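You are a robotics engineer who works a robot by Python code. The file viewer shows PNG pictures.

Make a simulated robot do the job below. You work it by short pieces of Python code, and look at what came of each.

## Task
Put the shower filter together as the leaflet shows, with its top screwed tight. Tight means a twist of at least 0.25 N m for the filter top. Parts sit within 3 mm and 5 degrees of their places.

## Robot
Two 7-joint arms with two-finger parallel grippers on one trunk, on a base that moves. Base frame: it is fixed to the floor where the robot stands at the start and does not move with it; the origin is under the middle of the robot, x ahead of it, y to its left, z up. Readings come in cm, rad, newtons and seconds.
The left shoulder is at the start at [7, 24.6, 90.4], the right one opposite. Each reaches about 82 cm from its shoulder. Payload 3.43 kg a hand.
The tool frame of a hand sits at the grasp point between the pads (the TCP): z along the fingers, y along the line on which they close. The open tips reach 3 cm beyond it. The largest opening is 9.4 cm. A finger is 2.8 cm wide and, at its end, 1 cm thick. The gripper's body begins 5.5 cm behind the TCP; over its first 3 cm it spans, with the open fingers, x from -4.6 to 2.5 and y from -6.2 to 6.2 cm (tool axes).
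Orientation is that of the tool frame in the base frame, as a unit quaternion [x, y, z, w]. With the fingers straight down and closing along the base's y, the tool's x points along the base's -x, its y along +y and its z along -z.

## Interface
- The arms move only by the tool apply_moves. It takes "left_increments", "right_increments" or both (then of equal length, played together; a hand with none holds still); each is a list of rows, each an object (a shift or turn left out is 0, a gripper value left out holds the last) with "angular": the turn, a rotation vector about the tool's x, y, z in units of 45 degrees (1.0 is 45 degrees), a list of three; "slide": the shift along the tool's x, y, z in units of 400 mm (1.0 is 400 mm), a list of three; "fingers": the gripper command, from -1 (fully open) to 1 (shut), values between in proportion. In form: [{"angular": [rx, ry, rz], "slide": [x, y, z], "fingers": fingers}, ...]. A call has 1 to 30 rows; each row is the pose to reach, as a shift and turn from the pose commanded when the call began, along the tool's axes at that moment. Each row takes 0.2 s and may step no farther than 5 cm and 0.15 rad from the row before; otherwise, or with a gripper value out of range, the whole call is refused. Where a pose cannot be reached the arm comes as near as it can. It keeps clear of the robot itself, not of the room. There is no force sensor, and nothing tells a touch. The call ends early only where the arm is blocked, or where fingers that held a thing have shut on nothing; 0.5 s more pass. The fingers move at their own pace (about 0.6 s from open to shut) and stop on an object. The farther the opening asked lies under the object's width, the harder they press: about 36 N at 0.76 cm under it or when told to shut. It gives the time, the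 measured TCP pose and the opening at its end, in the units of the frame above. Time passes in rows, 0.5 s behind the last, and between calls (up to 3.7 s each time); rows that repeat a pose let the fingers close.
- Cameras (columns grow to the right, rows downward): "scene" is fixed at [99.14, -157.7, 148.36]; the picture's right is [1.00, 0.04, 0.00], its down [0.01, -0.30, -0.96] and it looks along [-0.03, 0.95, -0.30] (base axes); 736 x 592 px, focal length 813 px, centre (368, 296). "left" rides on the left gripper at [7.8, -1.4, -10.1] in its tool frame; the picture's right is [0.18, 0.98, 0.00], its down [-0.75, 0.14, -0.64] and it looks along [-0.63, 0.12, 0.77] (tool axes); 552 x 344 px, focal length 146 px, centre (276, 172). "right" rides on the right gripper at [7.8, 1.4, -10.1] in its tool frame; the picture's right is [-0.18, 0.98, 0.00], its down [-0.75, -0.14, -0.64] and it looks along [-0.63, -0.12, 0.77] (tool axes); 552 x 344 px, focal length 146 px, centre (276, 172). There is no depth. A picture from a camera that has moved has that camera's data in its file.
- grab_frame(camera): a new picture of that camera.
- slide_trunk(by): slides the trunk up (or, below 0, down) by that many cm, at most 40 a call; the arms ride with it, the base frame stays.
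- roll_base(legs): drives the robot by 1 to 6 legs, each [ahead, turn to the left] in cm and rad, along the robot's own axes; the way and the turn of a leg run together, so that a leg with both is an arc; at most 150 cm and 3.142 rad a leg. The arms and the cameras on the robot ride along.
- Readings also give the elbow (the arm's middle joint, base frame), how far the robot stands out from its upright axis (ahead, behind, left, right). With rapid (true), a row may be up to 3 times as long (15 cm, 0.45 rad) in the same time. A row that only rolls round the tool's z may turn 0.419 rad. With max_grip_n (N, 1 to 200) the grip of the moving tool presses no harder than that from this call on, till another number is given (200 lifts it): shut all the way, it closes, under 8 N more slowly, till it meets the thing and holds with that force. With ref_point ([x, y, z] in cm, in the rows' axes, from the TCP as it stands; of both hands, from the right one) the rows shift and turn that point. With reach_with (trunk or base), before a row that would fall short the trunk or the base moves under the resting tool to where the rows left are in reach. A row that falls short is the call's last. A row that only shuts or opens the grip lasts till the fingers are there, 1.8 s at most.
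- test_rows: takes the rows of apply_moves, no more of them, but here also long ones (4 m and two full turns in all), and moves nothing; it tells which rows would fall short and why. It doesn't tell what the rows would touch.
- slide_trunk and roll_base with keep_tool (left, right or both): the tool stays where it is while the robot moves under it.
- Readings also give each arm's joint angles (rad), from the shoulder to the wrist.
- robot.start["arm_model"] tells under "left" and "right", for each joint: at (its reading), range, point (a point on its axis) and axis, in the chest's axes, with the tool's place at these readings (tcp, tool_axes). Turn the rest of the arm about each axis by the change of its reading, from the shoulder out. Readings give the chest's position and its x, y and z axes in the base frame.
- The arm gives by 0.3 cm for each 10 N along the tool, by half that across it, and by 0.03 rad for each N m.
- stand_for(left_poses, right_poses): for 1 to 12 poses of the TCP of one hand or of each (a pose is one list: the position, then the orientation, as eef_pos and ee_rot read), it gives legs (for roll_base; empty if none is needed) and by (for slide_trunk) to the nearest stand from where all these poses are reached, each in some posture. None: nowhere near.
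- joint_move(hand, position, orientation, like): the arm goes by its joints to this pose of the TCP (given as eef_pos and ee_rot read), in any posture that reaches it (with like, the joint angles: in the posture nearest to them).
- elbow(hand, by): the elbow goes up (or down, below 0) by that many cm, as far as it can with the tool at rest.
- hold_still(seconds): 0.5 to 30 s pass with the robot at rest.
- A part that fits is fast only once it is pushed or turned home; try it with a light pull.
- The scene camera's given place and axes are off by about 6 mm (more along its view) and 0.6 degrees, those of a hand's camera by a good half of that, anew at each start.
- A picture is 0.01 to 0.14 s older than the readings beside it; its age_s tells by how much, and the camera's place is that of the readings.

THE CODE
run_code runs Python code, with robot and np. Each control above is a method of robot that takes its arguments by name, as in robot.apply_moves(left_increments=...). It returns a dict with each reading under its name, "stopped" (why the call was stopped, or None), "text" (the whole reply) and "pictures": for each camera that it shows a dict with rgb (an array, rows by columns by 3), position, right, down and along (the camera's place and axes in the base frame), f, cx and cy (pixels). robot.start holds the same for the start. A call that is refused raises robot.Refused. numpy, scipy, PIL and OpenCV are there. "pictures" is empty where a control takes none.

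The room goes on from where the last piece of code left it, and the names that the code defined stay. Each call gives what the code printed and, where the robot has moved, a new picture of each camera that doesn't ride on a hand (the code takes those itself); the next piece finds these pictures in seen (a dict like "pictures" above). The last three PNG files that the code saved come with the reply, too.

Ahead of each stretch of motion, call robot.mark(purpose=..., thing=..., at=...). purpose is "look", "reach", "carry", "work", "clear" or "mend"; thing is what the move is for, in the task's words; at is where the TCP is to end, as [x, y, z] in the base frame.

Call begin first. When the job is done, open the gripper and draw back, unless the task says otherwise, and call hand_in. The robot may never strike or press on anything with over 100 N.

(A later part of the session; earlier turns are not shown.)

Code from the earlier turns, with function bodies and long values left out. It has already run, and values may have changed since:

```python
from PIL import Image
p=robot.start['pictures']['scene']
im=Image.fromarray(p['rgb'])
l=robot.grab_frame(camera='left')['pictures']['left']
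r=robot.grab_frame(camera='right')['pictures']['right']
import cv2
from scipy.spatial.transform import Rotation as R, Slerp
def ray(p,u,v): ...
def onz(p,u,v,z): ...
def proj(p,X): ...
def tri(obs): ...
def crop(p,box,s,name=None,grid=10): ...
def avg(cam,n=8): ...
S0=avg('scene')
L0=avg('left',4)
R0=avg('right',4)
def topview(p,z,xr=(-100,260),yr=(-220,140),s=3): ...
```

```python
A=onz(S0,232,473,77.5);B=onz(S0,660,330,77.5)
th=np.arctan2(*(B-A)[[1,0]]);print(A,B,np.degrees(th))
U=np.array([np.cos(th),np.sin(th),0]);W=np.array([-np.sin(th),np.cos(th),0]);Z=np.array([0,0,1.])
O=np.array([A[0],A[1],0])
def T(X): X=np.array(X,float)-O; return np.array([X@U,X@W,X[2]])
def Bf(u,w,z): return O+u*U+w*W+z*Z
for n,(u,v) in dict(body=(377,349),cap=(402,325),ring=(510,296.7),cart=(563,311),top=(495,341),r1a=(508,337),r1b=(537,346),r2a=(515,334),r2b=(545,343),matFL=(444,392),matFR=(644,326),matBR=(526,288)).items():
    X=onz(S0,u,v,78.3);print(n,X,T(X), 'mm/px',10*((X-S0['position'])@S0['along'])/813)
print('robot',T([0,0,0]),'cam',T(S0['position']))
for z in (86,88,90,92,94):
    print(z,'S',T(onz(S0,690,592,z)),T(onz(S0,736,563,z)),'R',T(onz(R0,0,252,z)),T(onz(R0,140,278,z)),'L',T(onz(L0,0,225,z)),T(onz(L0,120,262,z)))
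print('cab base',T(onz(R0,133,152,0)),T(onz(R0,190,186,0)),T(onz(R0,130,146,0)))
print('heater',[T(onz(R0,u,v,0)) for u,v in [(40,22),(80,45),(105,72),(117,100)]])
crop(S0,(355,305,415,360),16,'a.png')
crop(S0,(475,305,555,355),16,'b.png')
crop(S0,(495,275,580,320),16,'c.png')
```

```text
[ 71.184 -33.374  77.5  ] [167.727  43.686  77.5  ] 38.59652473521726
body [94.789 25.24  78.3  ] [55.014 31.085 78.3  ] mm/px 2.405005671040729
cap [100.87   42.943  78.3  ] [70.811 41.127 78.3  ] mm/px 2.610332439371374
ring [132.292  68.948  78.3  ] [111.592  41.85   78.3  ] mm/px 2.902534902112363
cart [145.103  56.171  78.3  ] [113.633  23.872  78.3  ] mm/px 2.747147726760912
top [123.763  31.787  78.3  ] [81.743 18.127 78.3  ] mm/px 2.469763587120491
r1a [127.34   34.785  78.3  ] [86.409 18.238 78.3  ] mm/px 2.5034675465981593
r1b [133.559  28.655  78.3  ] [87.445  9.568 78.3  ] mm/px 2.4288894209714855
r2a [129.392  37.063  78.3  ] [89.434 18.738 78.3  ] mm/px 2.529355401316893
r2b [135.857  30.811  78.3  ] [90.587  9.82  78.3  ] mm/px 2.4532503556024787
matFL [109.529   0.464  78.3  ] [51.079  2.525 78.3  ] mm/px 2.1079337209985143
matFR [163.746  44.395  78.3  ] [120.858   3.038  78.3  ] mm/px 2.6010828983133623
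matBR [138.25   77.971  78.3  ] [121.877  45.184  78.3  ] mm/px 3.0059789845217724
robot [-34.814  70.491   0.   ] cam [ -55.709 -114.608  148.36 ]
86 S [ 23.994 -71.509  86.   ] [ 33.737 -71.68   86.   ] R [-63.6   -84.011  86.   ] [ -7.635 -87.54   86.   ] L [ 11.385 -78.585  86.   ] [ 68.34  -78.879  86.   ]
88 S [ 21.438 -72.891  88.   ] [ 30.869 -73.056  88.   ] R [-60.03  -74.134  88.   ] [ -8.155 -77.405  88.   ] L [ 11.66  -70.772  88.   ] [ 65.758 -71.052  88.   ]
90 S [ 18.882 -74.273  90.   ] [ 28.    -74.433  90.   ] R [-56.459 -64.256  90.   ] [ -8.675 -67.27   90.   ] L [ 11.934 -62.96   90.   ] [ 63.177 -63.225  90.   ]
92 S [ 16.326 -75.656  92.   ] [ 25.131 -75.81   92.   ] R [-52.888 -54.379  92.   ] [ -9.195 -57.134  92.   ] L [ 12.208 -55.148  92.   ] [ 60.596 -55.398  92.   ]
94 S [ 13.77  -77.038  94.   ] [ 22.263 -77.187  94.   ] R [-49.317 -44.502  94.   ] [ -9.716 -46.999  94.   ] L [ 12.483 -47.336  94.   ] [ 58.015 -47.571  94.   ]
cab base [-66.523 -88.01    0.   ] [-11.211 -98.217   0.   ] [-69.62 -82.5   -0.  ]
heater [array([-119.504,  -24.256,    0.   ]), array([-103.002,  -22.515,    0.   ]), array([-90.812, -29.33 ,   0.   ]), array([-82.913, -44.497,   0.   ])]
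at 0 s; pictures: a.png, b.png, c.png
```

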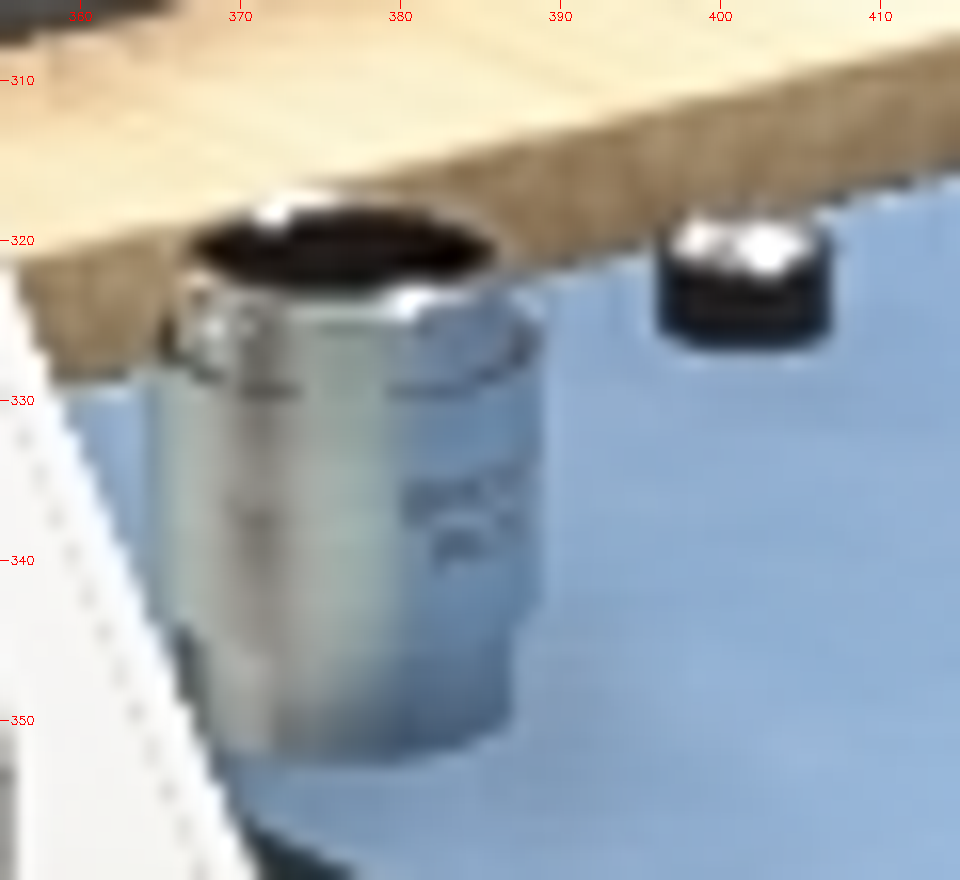

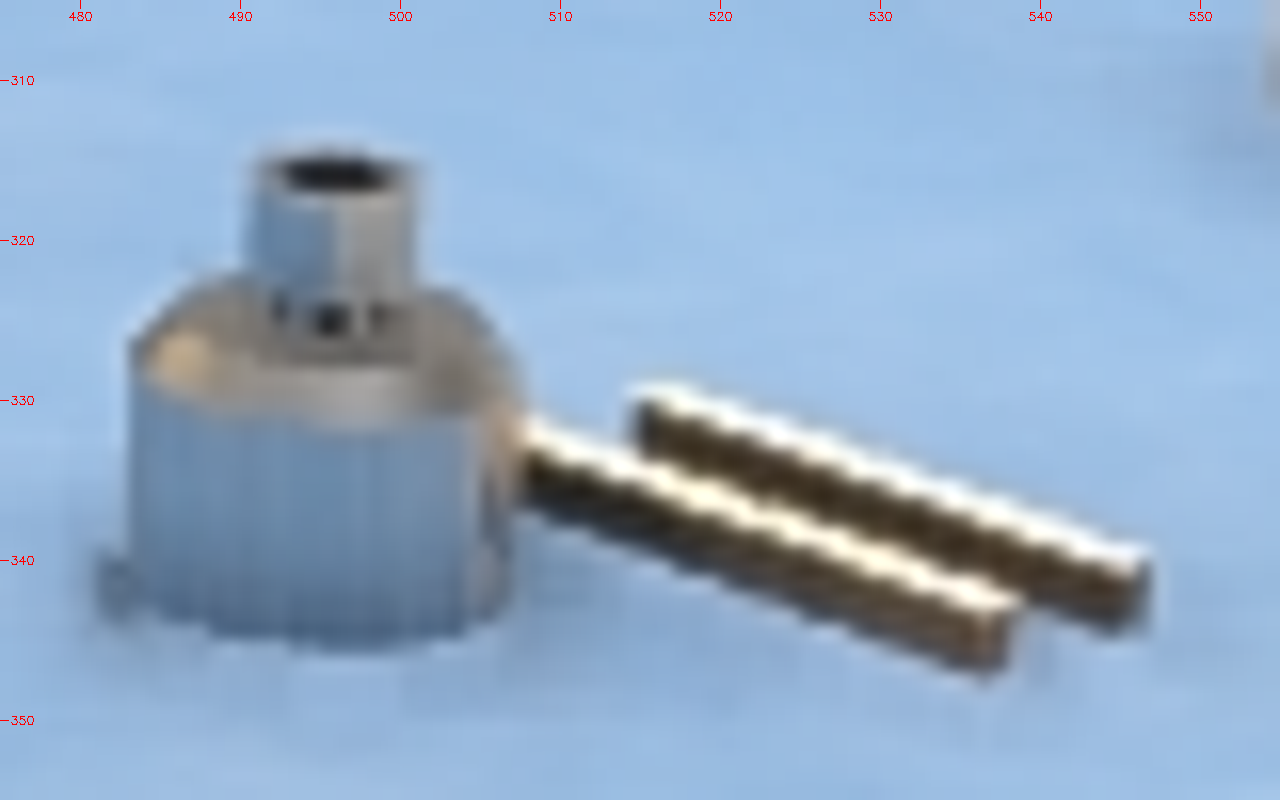

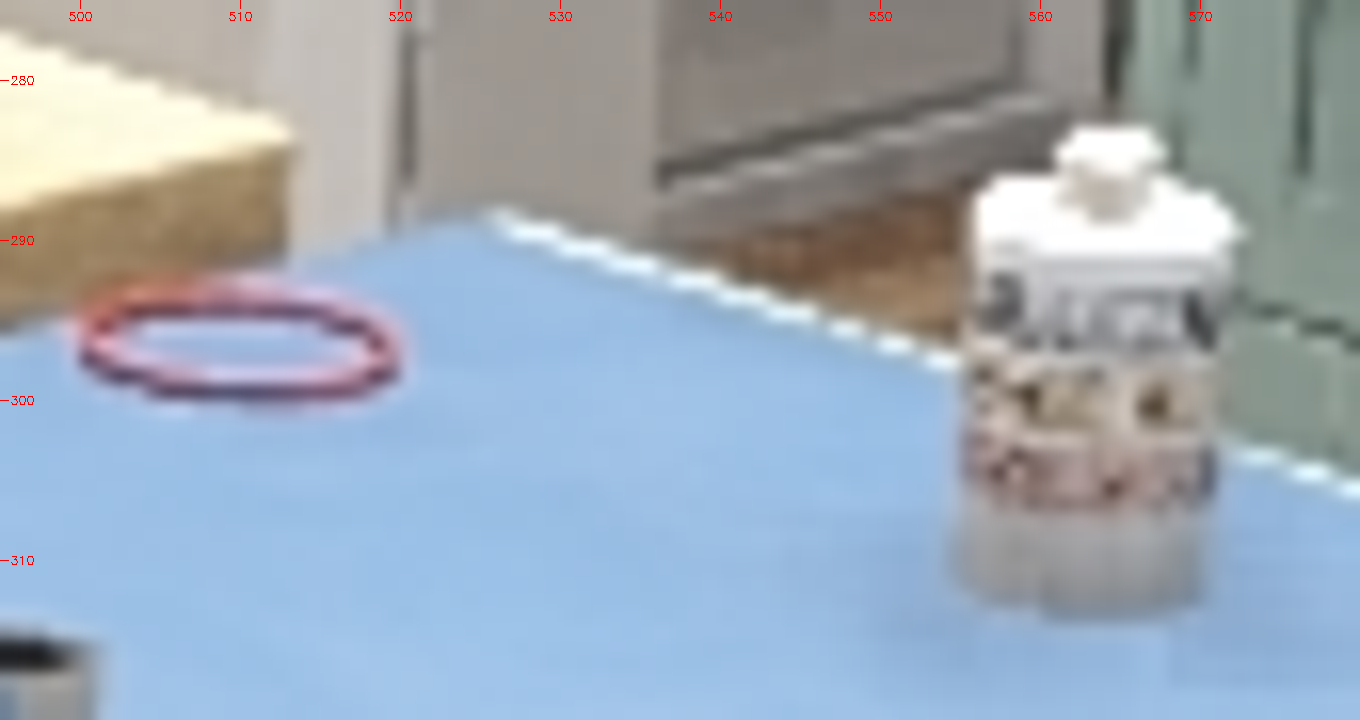

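```python
for z in (24,28,32,36):
    print('basket',z,[T(onz(S0,u,v,z))[:2] for u,v in [(596,515),(560,535),(450,568),(373,522),(510,463)]], 'L',[T(onz(L0,u,v,z))[:2] for u,v in [(250,141),(265,150)]])
print('leaf bottom',T(onz(S0,230,431,77.5)),T(onz(S0,373,367,77.5)))
X,e=tri([(S0,174,286),(L0,0,151)]);print(T(X),e)
for z in (96,98,100,102): print(z,T(onz(S0,174,286,z)),T(onz(S0,324,246,z)),'L',T(onz(L0,0,151,z)),T(onz(L0,140,208,z)))
for z in (80,82,84,86): print('wood',z,T(onz(S0,513,283,z)),T(onz(S0,357,321,z)),T(onz(L0,253,175,z)),T(onz(R0,407,203,z)),'crank',T(onz(S0,357,307,z)))
AM=robot.start['arm_model']
def fk(side,q,full=False):
    m=AM[side];Rm=np.eye(3);t=np.zeros(3);pts=[];axs=[]
    for i in range(7):
        a=np.array(m['axis'][i]);a=a/np.linalg.norm(a);p=np.array(m['point'][i])
        pts.append(Rm@p+t);axs.append(Rm@a)
        Ri=R.from_rotvec(a*(q[i]-m['at'][i])).as_matrix()
        t=t+Rm@(p-Ri@p);Rm=Rm@Ri
    P=Rm@np.array(m['tcp'])+t;Rt=Rm@np.array(m['tool_axes']).T
    return (P,Rt,np.array(pts),np.array(axs)) if full else (P,Rt)
for s in ('left','right'):
    for q in ([0]*7,[0,0,0,1.57,0,0,0],[1.57,0,0,0,0,0,0],[0,1.57,0,0,0,0,0],[0,0,0,1.57,0,1,0]):
        P,Rt,pts,axs=fk(s,q,True);print(s,q,P,'z',Rt[:,2],'x',Rt[:,0],'elb',pts[3],'wr',pts[5])
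crop(S0,(30,160,130,320),7,'a.png');crop(S0,(130,80,220,210),8,'b.png')
crop(L0,(0,200,160,344),7,'c.png')
```

```text
basket 24 [array([112.103,   5.922]), array([96.667,  5.437]), array([63.677, 12.205]), array([60.53 , 39.874]), array([114.312,  40.63 ])] L [array([55.13 , 34.282]), array([67.472, 40.378])]
basket 28 [array([106.705,   2.045]), array([91.766,  1.576]), array([59.837,  8.126]), array([56.791, 34.905]), array([108.844,  35.637])] L [array([53.627, 35.968]), array([65.485, 41.824])]
basket 32 [array([101.307,  -1.831]), array([86.865, -2.285]), array([55.997,  4.047]), array([53.052, 29.936]), array([103.375,  30.644])] L [array([52.125, 37.654]), array([63.498, 43.271])]
basket 36 [array([95.91 , -5.708]), array([81.964, -6.146]), array([52.157, -0.032]), array([49.314, 24.967]), array([97.906, 25.651])] L [array([50.622, 39.34 ]), array([61.511, 44.718])]
leaf bottom [ 7.156 14.577 77.5  ] [48.573 24.104 77.5  ]
[  5.233  29.001 103.763] [array([ 5.8, -1.8]), array([-6.6, -6.4])]
96 [14.169 53.377 96.   ] [62.592 64.971 96.   ] L [ 2.402 10.774 96.   ] [31.387 17.994 96.   ]
98 [11.5   46.961 98.   ] [58.073 58.112 98.   ] L [ 3.37  15.221 98.   ] [30.414 21.957 98.   ]
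100 [  8.831  40.544 100.   ] [ 53.554  51.253 100.   ] L [  4.337  19.667 100.   ] [ 29.442  25.921 100.   ]
102 [  6.162  34.128 102.   ] [ 49.036  44.393 102.   ] L [  5.304  24.114 102.   ] [ 28.47   29.885 102.   ]
wood 80 [118.33  47.24  80.  ] [60.37 46.71 80.  ] [47.662 50.069 80.   ] [48.967 49.74  80.   ] crank [67.218 56.199 80.   ]
wood 82 [113.238  42.505  82.   ] [56.974 41.99  82.   ] [46.319 51.253 82.   ] [45.147 49.823 82.   ] crank [63.621 51.201 82.   ]
wood 84 [108.146  37.77   84.   ] [53.578 37.27  84.   ] [44.976 52.437 84.   ] [41.327 49.905 84.   ] crank [60.025 46.204 84.   ]
wood 86 [103.054  33.035  86.   ] [50.181 32.551 86.   ] [43.634 53.62  86.   ] [37.507 49.987 86.   ] crank [56.428 41.207 86.   ]
left [0, 0, 0, 0, 0, 0, 0] [  6.986  24.643 -81.386] z [ 0.  0. -1.] x [-1.  0. -0.] elb [  4.025  24.622 -28.945] wr [  6.985  24.637 -62.386]
left [0, 0, 0, 1.57, 0, 0, 0] [-48.413  24.634 -31.948] z [-1.     0.    -0.001] x [-0.001  0.     1.   ] elb [  4.025  24.622 -28.945] wr [-29.413  24.631 -31.932]
left [1.57, 0, 0, 0, 0, 0, 0] [88.387 24.635 -0.058] z [ 1.     0.    -0.001] x [-0.001  0.    -1.   ] elb [35.944 24.62  -2.977] wr [69.387 24.631 -0.044]
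left [0, 1.57, 0, 0, 0, 0, 0] [  6.977 106.017  -0.03 ] z [ 0.     1.    -0.001] x [-1.  0. -0.] elb [ 4.022 53.576 -0.009] wr [ 6.978 87.017 -0.021]
left [0, 0, 0, 1.57, 0, 1, 0] [-41.853  28.416 -45.786] z [-0.655  0.199 -0.729] x [-0.729 -0.421  0.54 ] elb [  4.025  24.622 -28.945] wr [-29.413  24.631 -31.932]
right [0, 0, 0, 0, 0, 0, 0] [  7.016 -24.636 -81.387] z [ 0. -0. -1.] x [-1. -0. -0.] elb [  4.031 -24.637 -28.941] wr [  7.004 -24.647 -62.387]
right [0, 0, 0, 1.57, 0, 0, 0] [-48.413 -24.634 -31.967] z [-1.     0.    -0.001] x [-0.001 -0.     1.   ] elb [  4.031 -24.637 -28.941] wr [-29.413 -24.645 -31.941]
right [1.57, 0, 0, 0, 0, 0, 0] [ 88.387 -24.644  -0.03 ] z [ 1.    -0.    -0.001] x [-0.001  0.    -1.   ] elb [ 35.938 -24.639  -2.972] wr [ 69.387 -24.653  -0.026]
right [0, 1.57, 0, 0, 0, 0, 0] [   7.002 -106.036   -0.06 ] z [-0.    -1.    -0.001] x [-1.  0. -0.] elb [  4.027 -53.589  -0.018] wr [  6.994 -87.036  -0.034]
right [0, 0, 0, 1.57, 0, 1, 0] [-41.842 -28.421 -45.806] z [-0.655 -0.199 -0.729] x [-0.729  0.421  0.54 ] elb [  4.031 -24.637 -28.941] wr [-29.413 -24.645 -31.941]
at 0 s; pictures: a.png, b.png, c.png
```

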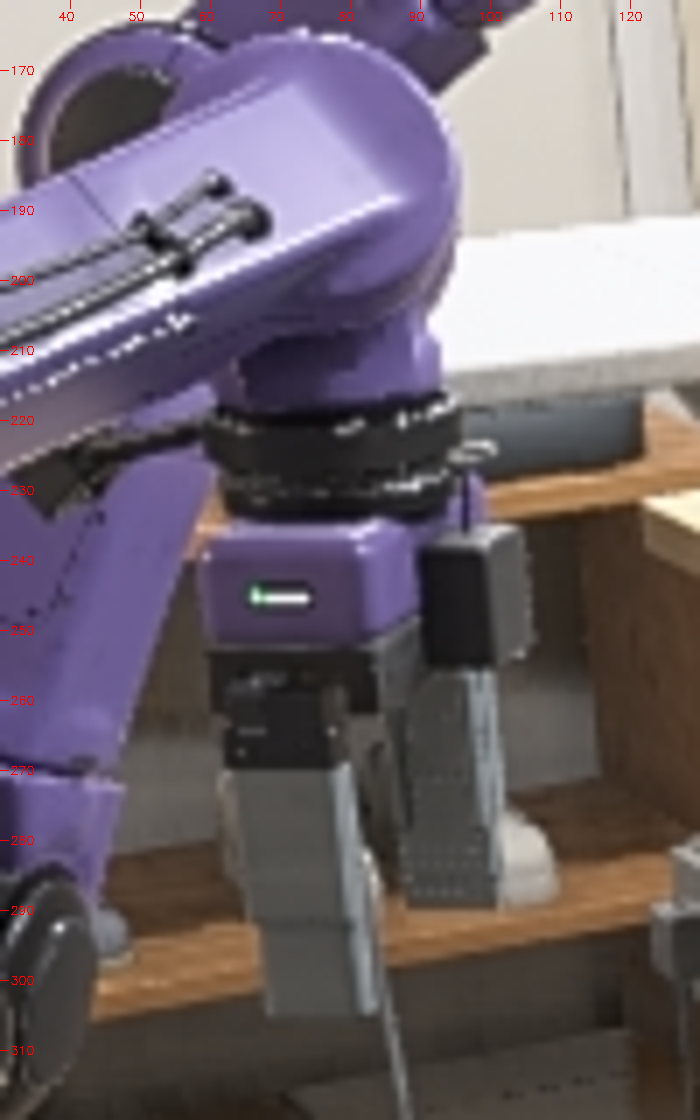

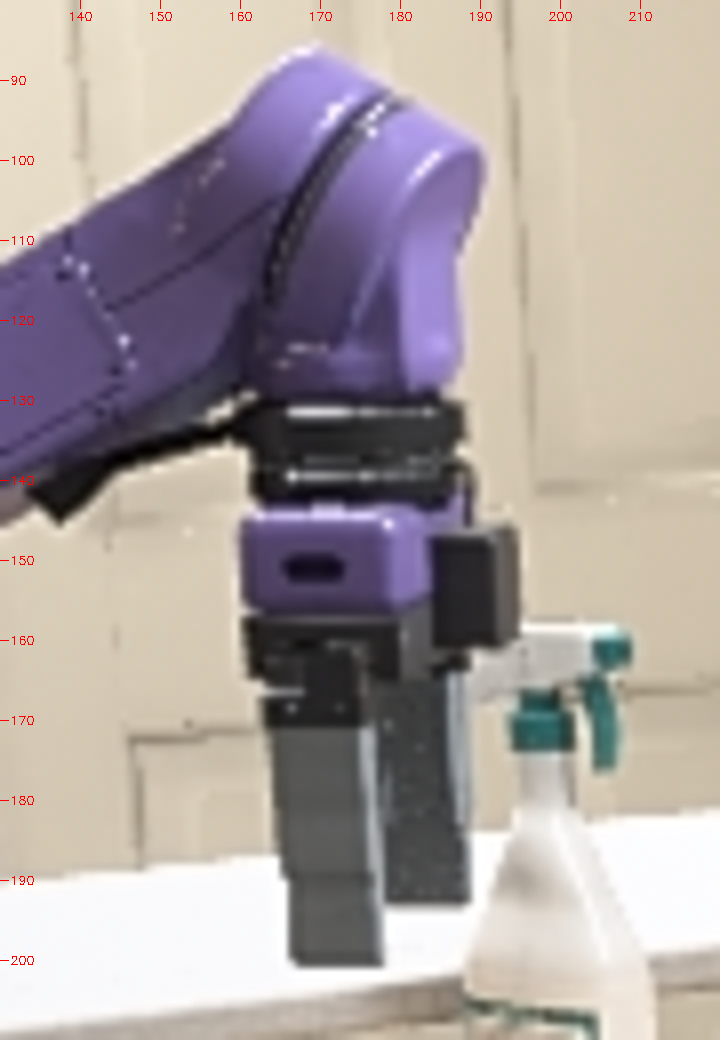

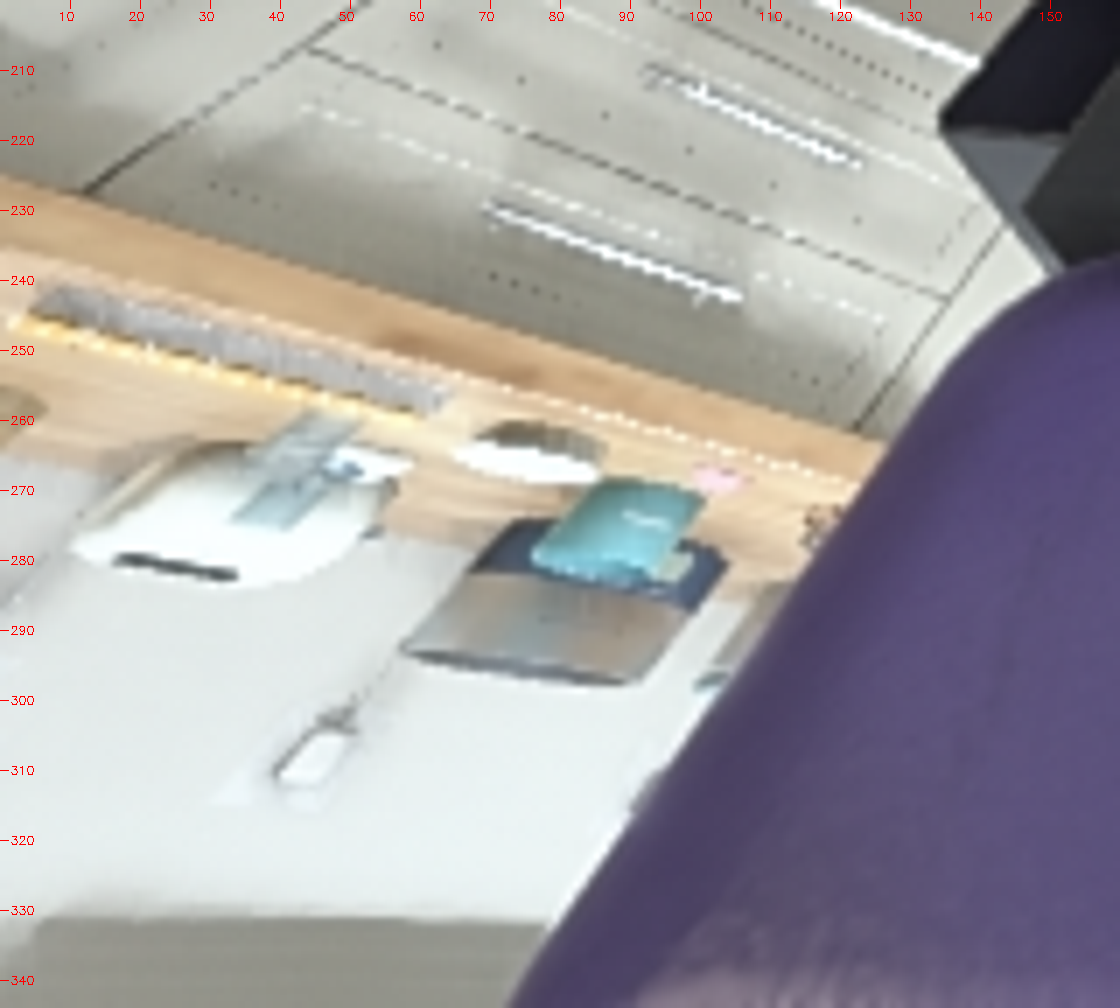

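```python
for (u,v) in [(33,374),(21,279),(0,402)]:
    o,d=ray(S0,u,v)
    print([(o+d*(y-o[1])/d[1]) for y in (-15,-8,0,8,15)])
print(tri([(S0,33,374),(L0,233,10)]),tri([(S0,21,279),(L0,233,10)]))
crop(L0,(170,0,270,40),10,'a.png');crop(S0,(0,240,80,420),6,'b.png')
from scipy.optimize import least_squares
def ik(side,P,Rt,q0,wq=0.01):
    rg=np.array(AM[side]['range']);q0=np.clip(q0,rg[:,0]+1e-3,rg[:,1]-1e-3)
    def f(q):
        p,r=fk(side,q);return np.r_[p-P,20*R.from_matrix(Rt.T@r).as_rotvec(),wq*(q-q0)]
    s=least_squares(f,q0,bounds=(rg[:,0],rg[:,1]));return s.x,np.linalg.norm(s.fun[:6])
def dirT(a): a=np.radians(a); return np.cos(a)*U+np.sin(a)*W
def Rdown(a,tilt=0):
    # camera looks toward table-frame azimuth a; tilt: fingers lean toward a
    h=dirT(a);t=np.radians(tilt);z=-Z*np.cos(t)+h*np.sin(t);x=-h*np.cos(t)-Z*np.sin(t);return np.stack([x,np.cross(z,x),z],1)
def Rside(a,tilt):
    h=dirT(a);t=np.radians(tilt);z=h*np.cos(t)-Z*np.sin(t);x=Z*np.cos(t)+h*np.sin(t);return np.stack([x,np.cross(z,x),z],1)
def chk(stand,hd,zc):
    C=Bf(stand[0],stand[1],zc);Rc=R.from_euler('z',th+np.radians(hd)).as_matrix()
    print('stand',stand,hd,zc)
    q=np.array(AM['right']['at'])
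    for n,p,r in [('cart',(113.6,23.9,86),Rdown(90)),('work',(66,17,98),Rdown(130)),('ring',(111.6,41.9,81.4),Rdown(90)),('cap',(70.8,41.1,81.6),Rdown(110)),('top',(81.7,18.1,82.3),Rdown(110)),('work',(66,17,88),Rdown(130))]:
        q1,e=ik('right',Rc.T@(Bf(*p)-C),Rc.T@r,q);print(n,q1,round(e,2))
    q=np.array([2.0,0.6,-0.5,1.5,0,0,0])
    for n,p,r in [('body',(55.4,30,82.8),Rside(112,12)),('pre',(59,21,84),Rside(112,12)),('work',(66,17,82.8),Rside(50,12))]:
        q1,e=ik('left',Rc.T@(Bf(*p)-C),Rc.T@r,q);q=q1;print(n,q1,round(e,2),T(C+Rc@fk('left',q1,True)[2][3]))
chk((72,-31),110,100);chk((75,-32),120,100);chk((78,-31),115,100)
```

```text
[array([ 29.532, -15.   ,  87.666]), array([26.118, -8.   , 84.689]), array([22.216,  0.   , 81.286]), array([18.313,  8.   , 77.884]), array([14.899, 15.   , 74.906])]
[array([ 29.628, -15.   , 106.689]), array([ 26.218,  -8.   , 104.644]), array([ 22.321,   0.   , 102.308]), array([18.424,  8.   , 99.972]), array([15.014, 15.   , 97.928])]
[array([ 22.26 , -15.   ,  81.667]), array([18.489, -8.   , 78.395]), array([14.179,  0.   , 74.656]), array([ 9.869,  8.   , 70.918]), array([ 6.097, 15.   , 67.646])]
(array([21.894, 21.728, 71.877]), [array([42. ,  1.2]), array([-18.8, -65.8])]) (array([22.366, 25.586, 94.092]), [array([52.1,  3.5]), array([ -51.1, -170.6])])
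stand (72, -31) 110 100
cart [ 2.967  0.623 -0.519  1.859  2.009  0.979 -3.002] 6.22
work [ 2.301  0.577  1.183  1.739  1.571  1.827 -3.002] 1.01
ring [ 2.376  1.041  0.294  1.262  1.571  1.234 -3.002] 6.74
cap [ 1.879  0.423  0.954  1.023  1.571  1.459 -3.002] 3.5
top [ 2.293  1.088  0.813  2.121  1.322  1.588 -2.73 ] 0.0
work [ 2.178  0.575  1.074  1.823  1.561  1.593 -2.899] 0.0
body [ 1.827 -0.067  0.903  1.484 -0.005  1.529  1.723] 0.0 [ 40.806  -4.839 105.525]
pre [ 1.991 -0.111  0.904  1.817 -0.001  1.82   1.751] 0.0 [ 42.502  -5.795 109.981]
work [ 1.933  0.293  0.829  2.005 -0.81   0.766  2.309] 0.0 [ 31.265  -9.418 108.184]
stand (75, -32) 120 100
cart [ 2.967  0.45  -0.789  1.981  2.225  0.772 -3.002] 7.31
work [ 2.389  0.708  1.067  1.779  1.571  1.865 -3.002] 0.1
ring [ 2.795  1.145 -0.148  1.349  1.571  1.244 -3.002] 6.05
cap [ 1.937  0.612  0.886  1.096  1.571  1.488 -3.002] 2.44
top [ 2.355  1.346  0.783  2.207  1.143  1.764 -2.724] 0.0
work [ 2.237  0.741  1.001  1.899  1.52   1.617 -2.829] 0.0
body [ 1.746 -0.221  0.948  1.252  0.027  1.309  1.716] 0.0 [ 43.93  -10.002 103.15 ]
pre [ 1.938 -0.201  0.942  1.666  0.003  1.621  1.757] 0.0 [ 43.89  -11.108 108.412]
work [ 1.507  0.358  1.259  1.813 -0.557  0.317  1.893] 0.0 [ 29.684 -17.768  97.317]
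stand (78, -31) 115 100
cart [ 2.967  0.498 -0.581  1.96   2.18   0.912 -3.002] 5.6
work [ 2.266  0.501  1.19   1.623  1.571  1.868 -3.002] 0.07
ring [ 2.491  1.086  0.212  1.326  1.571  1.304 -3.002] 5.0
cap [ 1.853  0.405  0.972  0.948  1.571  1.509 -3.002] 2.81
top [ 2.262  1.035  0.847  2.117  1.345  1.565 -2.589] 0.0
work [ 2.152  0.514  1.086  1.743  1.572  1.597 -2.829] 0.0
body [ 1.789 -0.005  0.93   1.458 -0.059  1.39   1.732] 0.0 [ 42.931  -8.04  104.545]
pre [ 1.958 -0.007  0.901  1.836 -0.087  1.699  1.755] 0.0 [ 43.411  -9.087 109.243]
work [ 1.612  0.548  1.141  1.949 -0.764  0.377  2.107] 0.0 [ 30.101 -16.765  99.865]
at 0 s; pictures: a.png, b.png
```

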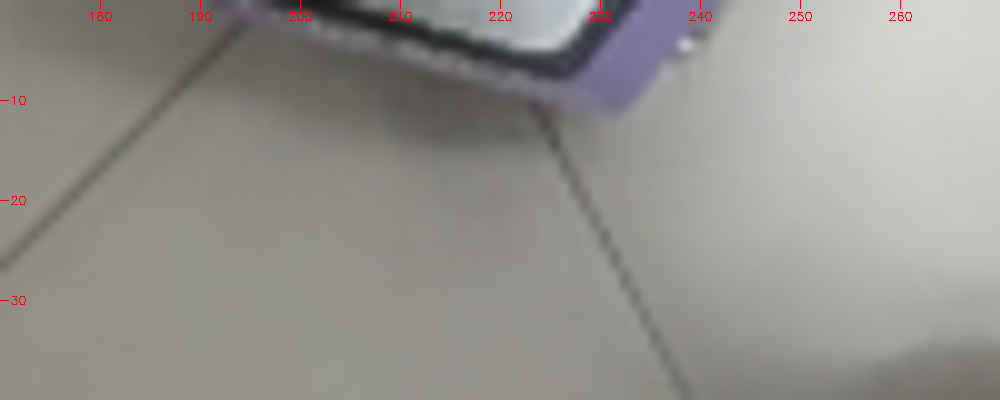

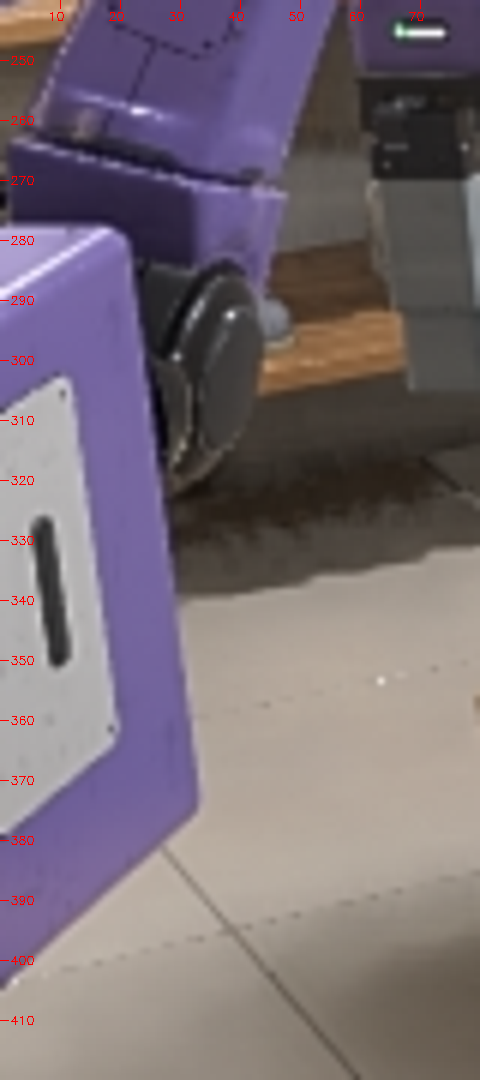

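```python
def chk(stand,hd,zc):
    C=Bf(stand[0],stand[1],zc);Rc=R.from_euler('z',th+np.radians(hd)).as_matrix()
    print('stand',stand,hd,zc)
    q=np.array(AM['right']['at']);q[6]=-1.5
    for n,p,r in [('cart',(113.6,23.9,86),Rdown(140)),('work',(67,19,98),Rdown(180)),('ring',(111.6,41.9,81.4),Rdown(135)),('ringup',(111.6,41.9,90),Rdown(135)),('cap',(70.8,41.1,81.6),Rdown(160)),('top',(81.7,18.1,82.3),Rdown(150)),('work',(67,19,88),Rdown(130))]:
        q1,e=ik('right',Rc.T@(Bf(*p)-C),Rc.T@r,q);print(n,q1,round(e,2))
    q=np.array([2.0,0.6,-0.5,1.5,0,0,0])
    for n,p,r in [('body',(55.4,30,82.8),Rside(115,12)),('pre',(59,21,84),Rside(115,12)),('work',(67,18,82.8),Rside(60,12))]:
        q1,e=ik('left',Rc.T@(Bf(*p)-C),Rc.T@r,q);q=q1;print(n,q1,round(e,2),T(C+Rc@fk('left',q1,True)[2][3]))
chk((75,-32),118,100);chk((76,-30),115,100);chk((76,-33),122,100)
```

```text
stand (75, -32) 118 100
cart [ 2.967  0.319 -0.913  2.268  1.612  0.098 -3.002] 11.18
work [ 2.697  0.615  0.76   2.149  1.571  1.188 -3.002] 12.25
ring [ 2.713  0.754 -0.458  1.697  1.571  0.488 -3.002] 12.62
ringup [ 2.903  0.667 -0.502  1.766  1.571  0.569 -3.002] 14.66
cap [ 2.252  0.478  0.427  1.573  1.571  0.799 -3.002] 11.19
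top [ 2.791  0.797  0.206  2.292  1.571  1.084 -3.002] 3.79
work [ 2.223  0.705  0.989  1.822  1.537  1.612 -2.909] 0.0
body [ 1.774 -0.222  0.914  1.264  0.07   1.381  1.719] 0.0 [ 44.716  -9.016 103.836]
pre [ 1.968 -0.214  0.916  1.668  0.056  1.68   1.768] 0.0 [ 45.081 -10.175 109.11 ]
work [ 1.846  0.15   0.938  1.861 -0.617  0.77   2.16 ] 0.0 [ 34.934 -13.253 106.21 ]
stand (76, -30) 115 100
cart [ 2.967  0.288 -0.821  2.313  1.636  0.131 -3.002] 10.84
work [ 2.601  0.578  0.899  2.114  1.571  1.234 -3.002] 11.76
ring [ 2.692  0.729 -0.369  1.737  1.571  0.529 -3.002] 12.06
ringup [ 2.888  0.656 -0.406  1.803  1.571  0.619 -3.002] 14.15
cap [ 2.214  0.425  0.513  1.562  1.571  0.837 -3.002] 10.86
top [ 2.675  0.792  0.374  2.278  1.571  1.139 -3.002] 3.09
work [ 2.185  0.604  1.048  1.803  1.557  1.599 -2.868] 0.0
body [ 1.812 -0.084  0.915  1.455 -0.009  1.493  1.72 ] 0.0 [ 43.114  -6.445 105.117]
pre [ 1.985 -0.104  0.908  1.816 -0.017  1.788  1.755] 0.0 [ 44.201  -7.461 109.837]
work [ 1.925  0.224  0.855  1.996 -0.66   0.876  2.175] 0.0 [ 35.209 -10.837 108.164]
stand (76, -33) 122 100
cart [ 2.967  0.314 -0.999  2.272  1.626  0.062 -3.002] 11.19
work [ 2.751  0.65   0.68   2.159  1.571  1.193 -3.002] 12.21
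ring [ 2.782  0.778 -0.56   1.703  1.571  0.48  -3.002] 12.6
ringup [ 2.962  0.677 -0.601  1.772  1.571  0.561 -3.002] 14.66
cap [ 2.285  0.535  0.37   1.585  1.571  0.798 -3.002] 11.11
top [ 2.876  0.819  0.095  2.304  1.571  1.081 -3.002] 3.78
work [ 2.256  0.777  0.945  1.838  1.519  1.625 -2.904] 0.0
body [ 1.735 -0.319  0.909  1.113  0.119  1.259  1.722] 0.0 [ 46.863 -11.487 102.601]
pre [ 1.954 -0.279  0.916  1.571  0.09   1.571  1.786] 0.0 [ 46.384 -12.738 108.51 ]
work [ 1.754  0.126  1.024  1.758 -0.613  0.635  2.137] 0.0 [ 35.188 -16.252 103.788]
at 0 s; pictures: none, as the robot has not moved
```

```python
def chk(stand,hd,zc):
    C=Bf(stand[0],stand[1],zc);Rc=R.from_euler('z',th+np.radians(hd)).as_matrix()
    print('stand',stand,hd,zc)
    q=np.array([2.3,0.6,0.6,1.6,1.5,1.6,-2.5])
    for n,p,r in [('cart',(113.6,23.9,86),Rdown(30)),('cartup',(113.6,23.9,97),Rdown(30)),('work',(68,16,98),Rdown(105)),('ring',(111.6,41.9,81.4),Rdown(60)),('ringup',(111.6,41.9,90),Rdown(60)),('cap',(70.8,41.1,81.6),Rdown(80)),('top',(81.7,18.1,82.3),Rdown(80)),('work',(68,16,88),Rdown(105))]:
        q1,e=ik('right',Rc.T@(Bf(*p)-C),Rc.T@r,q);print(n,q1,round(e,2),T(C+Rc@fk('right',q1,True)[2][3]))
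    q=np.array([2.0,0.6,-0.5,1.5,0,0,0])
    for n,p,r in [('body',(55.4,30,82.8),Rside(115,12)),('pre',(59,21,84),Rside(115,12)),('work',(67,15,82.8),Rside(35,12))]:
        q1,e=ik('left',Rc.T@(Bf(*p)-C),Rc.T@r,q);q=q1;print(n,q1,round(e,2),T(C+Rc@fk('left',q1,True)[2][3]))
chk((77,-31),115,100);chk((78,-30),110,100)
```

```text
stand (77, -31) 115 100
cart [ 2.967  0.437 -0.759  1.863  2.629  1.005 -2.604] 0.0 [106.399  -2.387 124.62 ]
cartup [ 1.747  1.745  1.876  1.745  0.376  2.813 -2.901] 0.0 [123.66   -4.137 100.494]
work [ 2.468  0.53   0.983  1.744  1.771  1.728 -2.568] 0.0 [100.267   7.027 119.477]
ring [ 2.171  1.067  0.519  0.955  1.627  1.602 -2.982] 0.0 [112.764   8.9   106.517]
ringup [ 2.417  1.023  0.397  0.988  1.571  1.747 -3.002] 0.97 [112.868   7.438 110.231]
cap [ 1.815  0.27   0.833  0.66   1.755  1.657 -2.798] 0.0 [ 89.58   13.605 104.978]
top [ 2.449  0.974  0.631  2.134  1.474  1.438 -2.064] 0.0 [111.628   7.374 112.118]
work [ 2.305  0.555  0.937  1.867  1.694  1.485 -2.377] 0.0 [ 99.747   9.806 116.033]
body [ 1.804 -0.078  0.908  1.417  0.003  1.445  1.73 ] 0.0 [ 43.918  -7.456 104.873]
pre [ 1.981 -0.087  0.894  1.793 -0.011  1.742  1.766] 0.0 [ 44.69   -8.552 109.731]
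work [ 1.958  0.319  0.763  1.904 -1.57   0.619  3.002] 0.5 [ 33.926 -13.732 108.665]
stand (78, -30) 110 100
cart [ 2.223  1.749  1.134  1.872  0.712  2.262 -2.418] 0.0 [126.397  -6.23   97.509]
cartup [ 2.421  1.615  1.202  1.754  0.372  2.82  -2.843] 0.0 [125.444  -3.393 100.427]
work [ 2.405  0.389  1.057  1.648  1.796  1.721 -2.583] 0.0 [100.099   6.476 119.598]
ring [ 2.075  0.933  0.598  0.942  1.678  1.585 -2.948] 0.0 [113.719   9.008 106.836]
ringup [ 2.25   0.916  0.581  0.942  1.571  1.774 -3.002] 0.61 [113.849   7.8   109.973]
cap [ 1.649 -0.016  0.954  0.222  1.611  1.84  -3.002] 0.01 [ 86.139  11.211 100.573]
top [ 2.337  0.805  0.752  2.066  1.551  1.382 -2.04 ] 0.0 [111.239   7.638 113.373]
work [ 2.243  0.408  1.013  1.771  1.72   1.486 -2.394] 0.0 [ 99.669   9.32  115.96 ]
body [ 1.85   0.075  0.874  1.585 -0.054  1.539  1.742] 0.0 [ 42.857  -5.086 106.202]
pre [ 2.012  0.038  0.853  1.929 -0.064  1.834  1.768] 0.0 [ 44.292  -6.017 110.635]
work [ 2.324 -0.129  0.282  2.014 -1.482  1.307  3.002] 0.0 [ 48.944  -8.848 117.492]
at 0 s; pictures: none, as the robot has not moved
```

```python
def show(r):
    global last
    last=r
    print('t',r['time_s'],'stopped',r['stopped'])
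    ax=np.array(r['chest axes']);hd=np.degrees(np.arctan2(ax[0][1],ax[0][0])-th)
    print(' chest T',T(r['chest position']),'hd',round(hd,2),'odo',r['robot x, y, heading'],'out',r['stands out'])
    for s in ('left','right'):
        print(' ',s,T(r[s+'_eef_pos']),'w',r[s+'_grip_width'],'q',r[s+'_joint angles'],'elb',T(r[s+'_elbow']).round(0))
Rc=R.from_euler('z',th+np.radians(115)).as_matrix()
robot.mark(purpose='reach',thing='shower filter parts on the table',at=list(Bf(77,-31,10)+Rc@np.array([35.7,-4,103.1])))
r=robot.slide_trunk(by=10);show(r)
r=robot.roll_base(legs=[[0,np.radians(-53.2)],[70,0]]);show(r)
L1=avg('left',3);R1=avg('right',3)
crop(L1,(0,0,552,344),2,'l.png',20);crop(R1,(0,0,552,344),2,'r.png',20)
```

```text
t 1.9 stopped None
 chest T [-34.724  70.444 100.41 ] hd -38.6 odo [0.25, -0.41, 0.0] out [49.0, 27.2, 45.1, 40.3]
  left [ 23.732  73.468 125.73 ] w 9.39 q [2.911, 0.321, 0.105, 0.843, 1.471, 2.854, 1.698] elb [ -1.  87. 126.]
  right [ -9.347  45.122 113.08 ] w 9.4 q [2.628, 0.401, 1.309, 1.621, 1.789, 2.15, -2.719] elb [-39.  31. 124.]
t 8.2 stopped None
 chest T [-36.622   1.574 100.51 ] hd -91.4 odo [41.67, -54.72, -0.923] out [48.8, 27.2, 45.2, 40.3]
  left [  1.234 -43.267 125.81 ] w 9.39 q [2.911, 0.319, 0.099, 0.841, 1.47, 2.859, 1.691] elb [ -4. -16. 127.]
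  right [-41.4  -34.02 113.07] w 9.4 q [2.63, 0.401, 1.309, 1.621, 1.789, 2.152, -2.721] elb [-70. -19. 124.]
at 8 s; pictures: scene, l.png, r.png
```

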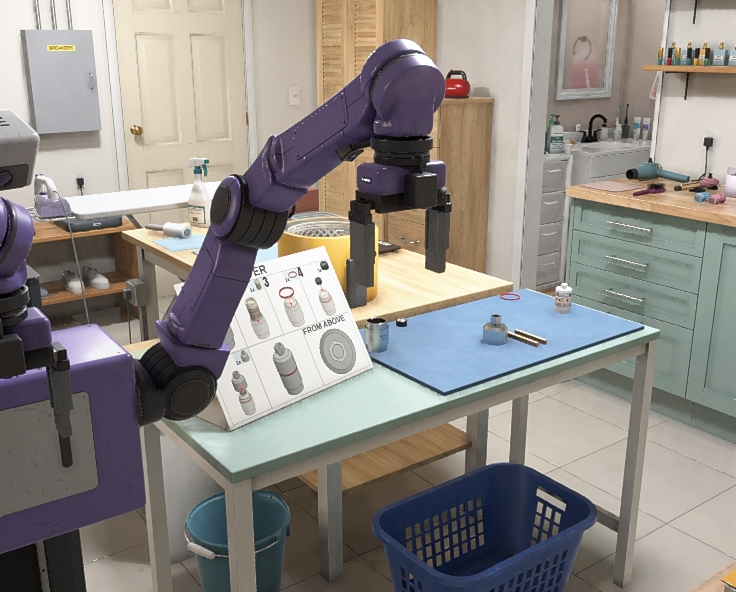

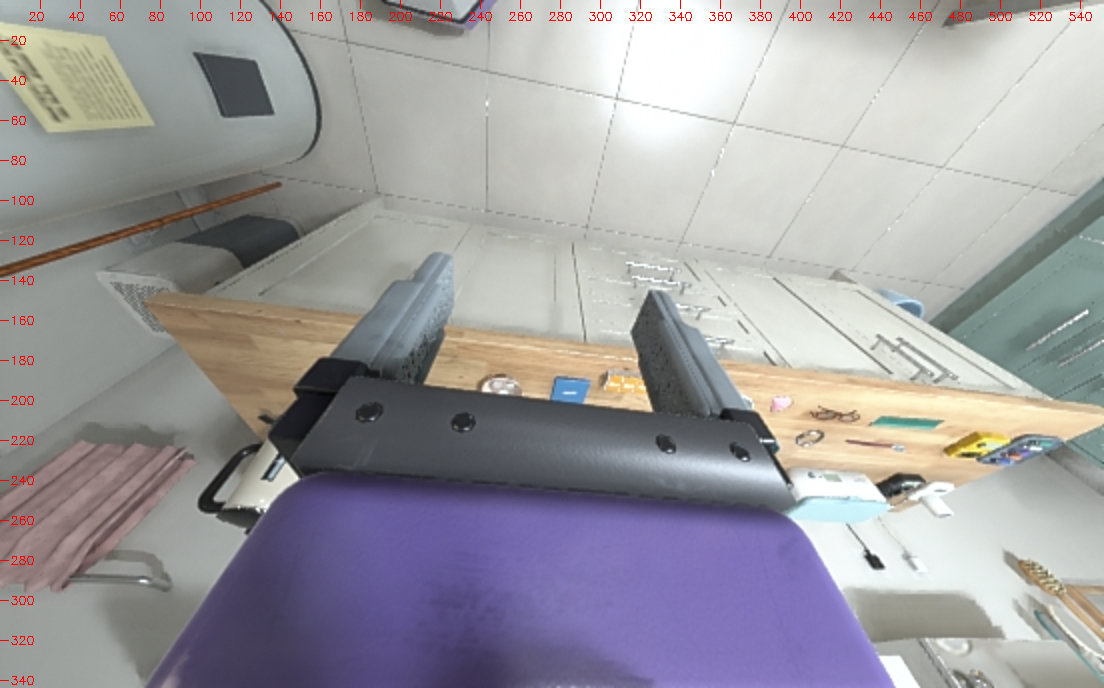

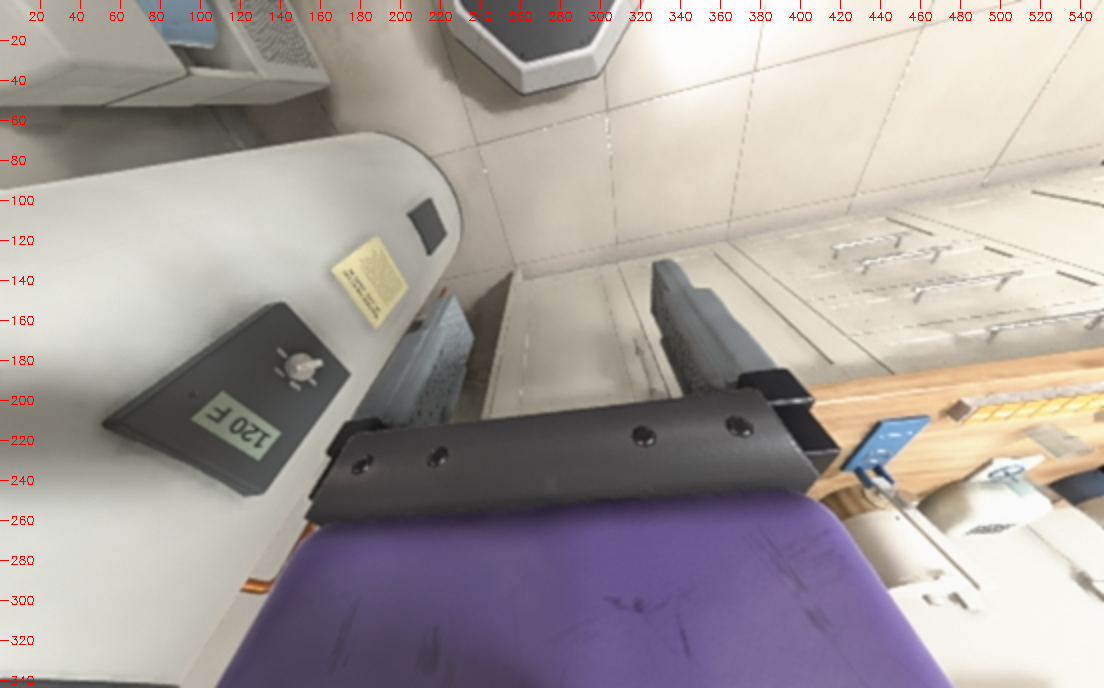

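```python
for n,o in dict(blue=[(L1,294.5,189),(R1,464.5,207.5)],blue2=[(L1,277,189),(R1,441,210)],pill=[(L1,303,186),(R1,484,201)],handle=[(L1,314,131),(R1,416,123)]).items():
    X,e=tri(o);print(n,T(X),e)
for z in (84,86,88):
    print(z,[T(onz(L1,u,v,z)) for u,v in [(74,151),(280,177),(460,200)]],[T(onz(R1,u,v,z)) for u,v in [(440,198),(540,186)]])
print('heater',[T(onz(L1,u,v,0))[:2] for u,v in [(138,0),(155,35),(160,60),(152,78)]],[T(onz(R1,u,v,0))[:2] for u,v in [(190,66),(215,80),(230,110),(226,130)]])
print('tableleg',T(onz(L1,471,12,0)),'basket?',T(onz(L1,540,2,27)))
```

```text
blue [ 14.996 -80.207  92.327] [array([-0.6,  1. ]), array([ 0.4, -1.4])]
blue2 [  7.6   -80.462  92.624] [array([-0. ,  0.1]), array([ 0. , -0.1])]
pill [ 17.812 -76.651  93.158] [array([-0.2,  0.4]), array([ 0.2, -0.6])]
handle [ 32.432 -74.35   40.449] [array([-0.5,  0.8]), array([ 0.6, -1.1])]
84 [array([-77.34 , -80.416,  84.   ]), array([  9.197, -81.029,  84.   ]), array([109.888, -81.946,  84.   ])] [array([ 16.442, -86.343,  84.   ]), array([ 50.337, -86.418,  84.   ])]
86 [array([-74.361, -78.682,  86.   ]), array([  8.84 , -79.271,  86.   ]), array([105.649, -80.153,  86.   ])] [array([ 13.574, -83.286,  86.   ]), array([ 45.745, -83.357,  86.   ])]
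88 [array([-71.382, -76.947,  88.   ]), array([  8.483, -77.513,  88.   ]), array([101.411, -78.36 ,  88.   ])] [array([ 10.706, -80.229,  88.   ]), array([ 41.154, -80.296,  88.   ])]
heater [array([-87.009, -25.895]), array([-82.459, -40.988]), array([-83.737, -54.863]), array([-93.829, -67.906])] [array([-99.224, -22.524]), array([-86.355, -33.641]), array([-84.245, -55.363]), array([-94.647, -70.596])]
tableleg [118.654   2.184   0.   ] basket? [125.186   2.954  27.   ]
at 8 s; pictures: none, as the robot has not moved
```

```python
a=np.radians(91.4)
r=robot.roll_base(legs=[[37.4*a,a],[72.5,0]]);show(r)
S2=avg('scene',3);L2=avg('left',3);R2=avg('right',3)
crop(L2,(0,0,552,344),2,'l.png',20);crop(R2,(0,0,552,344),2,'r.png',20)
```

```text
t 16.5 stopped None
 chest T [ 73.588 -34.357 100.5  ] hd 1.87 odo [150.2, -14.41, 0.705] out [48.9, 27.2, 45.2, 40.3]
  left [116.296   5.956 125.77 ] w 9.39 q [2.911, 0.318, 0.098, 0.84, 1.47, 2.861, 1.688] elb [ 89.  -1. 126.]
  right [109.452 -37.227 113.28 ] w 9.4 q [2.63, 0.4, 1.309, 1.62, 1.789, 2.152, -2.723] elb [ 96. -67. 125.]
at 17 s; pictures: scene, l.png, r.png
```

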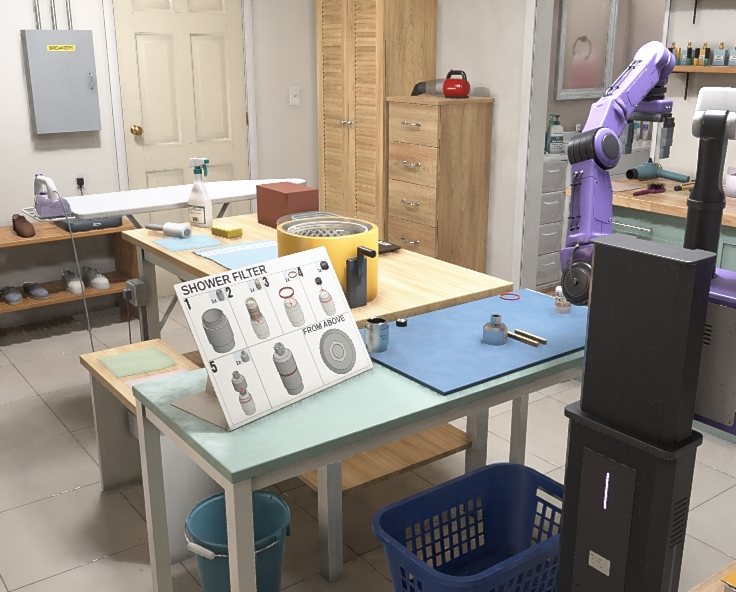

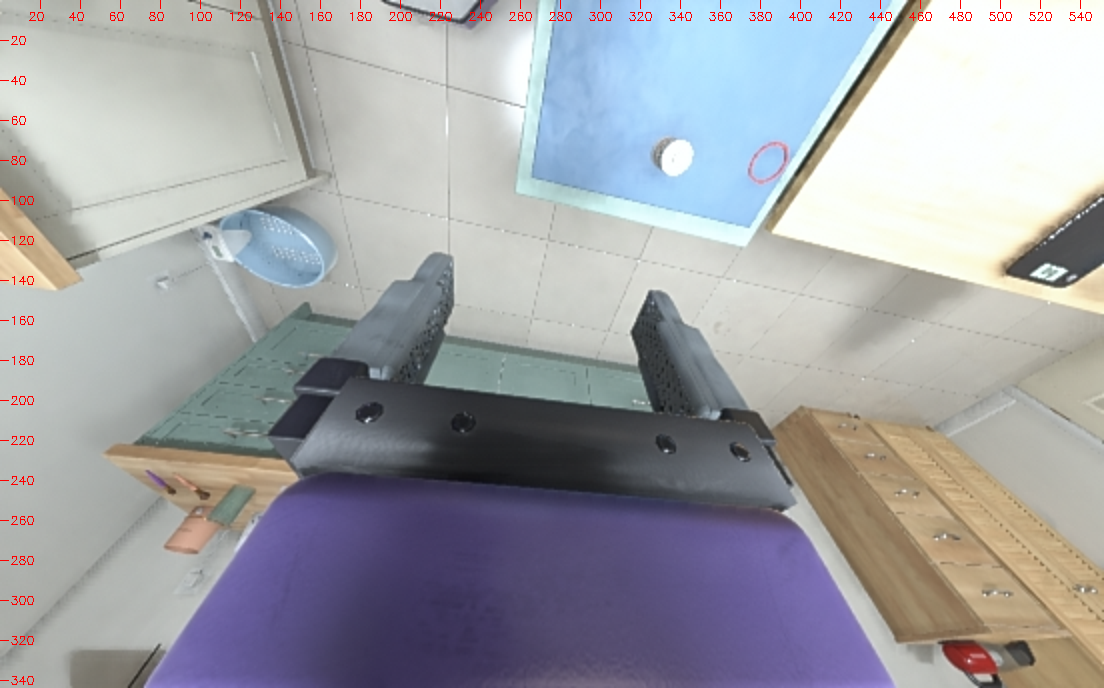

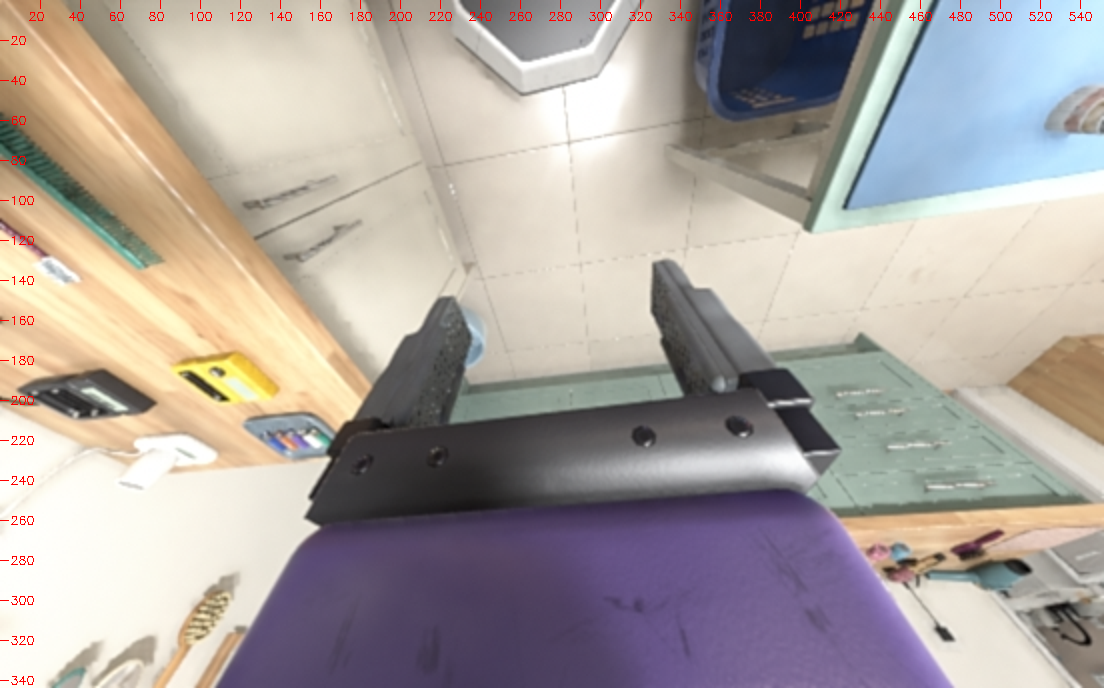

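```python
for n,o in dict(tabFR=[(L2,258,96),(R2,408,115.5)],tabFR3=[(L2,258,96),(R2,408,115.5),(S0,660,330)],matFR=[(L2,266.3,88.3),(R2,425,104)],matFR3=[(L2,266.3,88.3),(R2,425,104),(S0,644,326)],ring=[(L2,384,81),(S0,510,296.7)],matBR=[(L2,375,113.5),(S0,526,288)],wood=[(L2,386,116),(S0,513,283)]).items():
    X,e=tri(o);print(n,T(X),e)
print('basket',[T(onz(R2,u,v,z)) for u,v in [(348,5),(350,35)] for z in (24,28)])
```

```text
tabFR [122.415   0.788  78.892] [array([-0.2,  0.5]), array([ 0.3, -0.6])]
tabFR3 [122.815   0.558  78.009] [array([-0.7,  0.9]), array([-3.1, -0.1]), array([-3.3, -1.9])]
matFR [119.225   3.258  79.952] [array([-0.2,  0.6]), array([ 0.4, -0.7])]
matFR3 [119.551   3.085  79.098] [array([-0.8,  1. ]), array([-3.2, -0.3]), array([-2.9, -2. ])]
ring [108.932  40.167  79.597] [array([-2.5,  0.6]), array([-2. , -1.3])]
matBR [118.87   43.599  79.723] [array([-3. ,  0.4]), array([-2.8, -1.6])]
wood [118.583  48.24   80.1  ] [array([-2.2,  0.2]), array([-1.8, -1.2])]
basket [array([91.399, -1.348, 24.   ]), array([91.811, -2.743, 28.   ]), array([101.831,   1.227,  24.   ]), array([101.822,  -0.271,  28.   ])]
at 17 s; pictures: none, as the robot has not moved
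```

```python
r=robot.roll_base(legs=[[2.0,np.radians(116)]]);show(r)
S3=avg('scene',3);L3=avg('left',6);R3=avg('right',6)
crop(L3,(0,0,552,344),3,'l.png',20);crop(R3,(0,0,552,344),3,'r.png',20)
```

```text
t 21.8 stopped None
 chest T [ 74.572 -32.98  100.52 ] hd 116.38 odo [150.06, -12.9, 2.71] out [48.8, 27.2, 45.1, 40.3]
  left [ 20.191 -11.006 125.94 ] w 9.39 q [2.911, 0.318, 0.098, 0.84, 1.468, 2.862, 1.686] elb [ 37. -33. 127.]
  right [ 62.228   0.735 113.08 ] w 9.4 q [2.628, 0.401, 1.311, 1.62, 1.789, 2.152, -2.721] elb [ 95.   1. 125.]
at 22 s; pictures: scene, l.png, r.png
```

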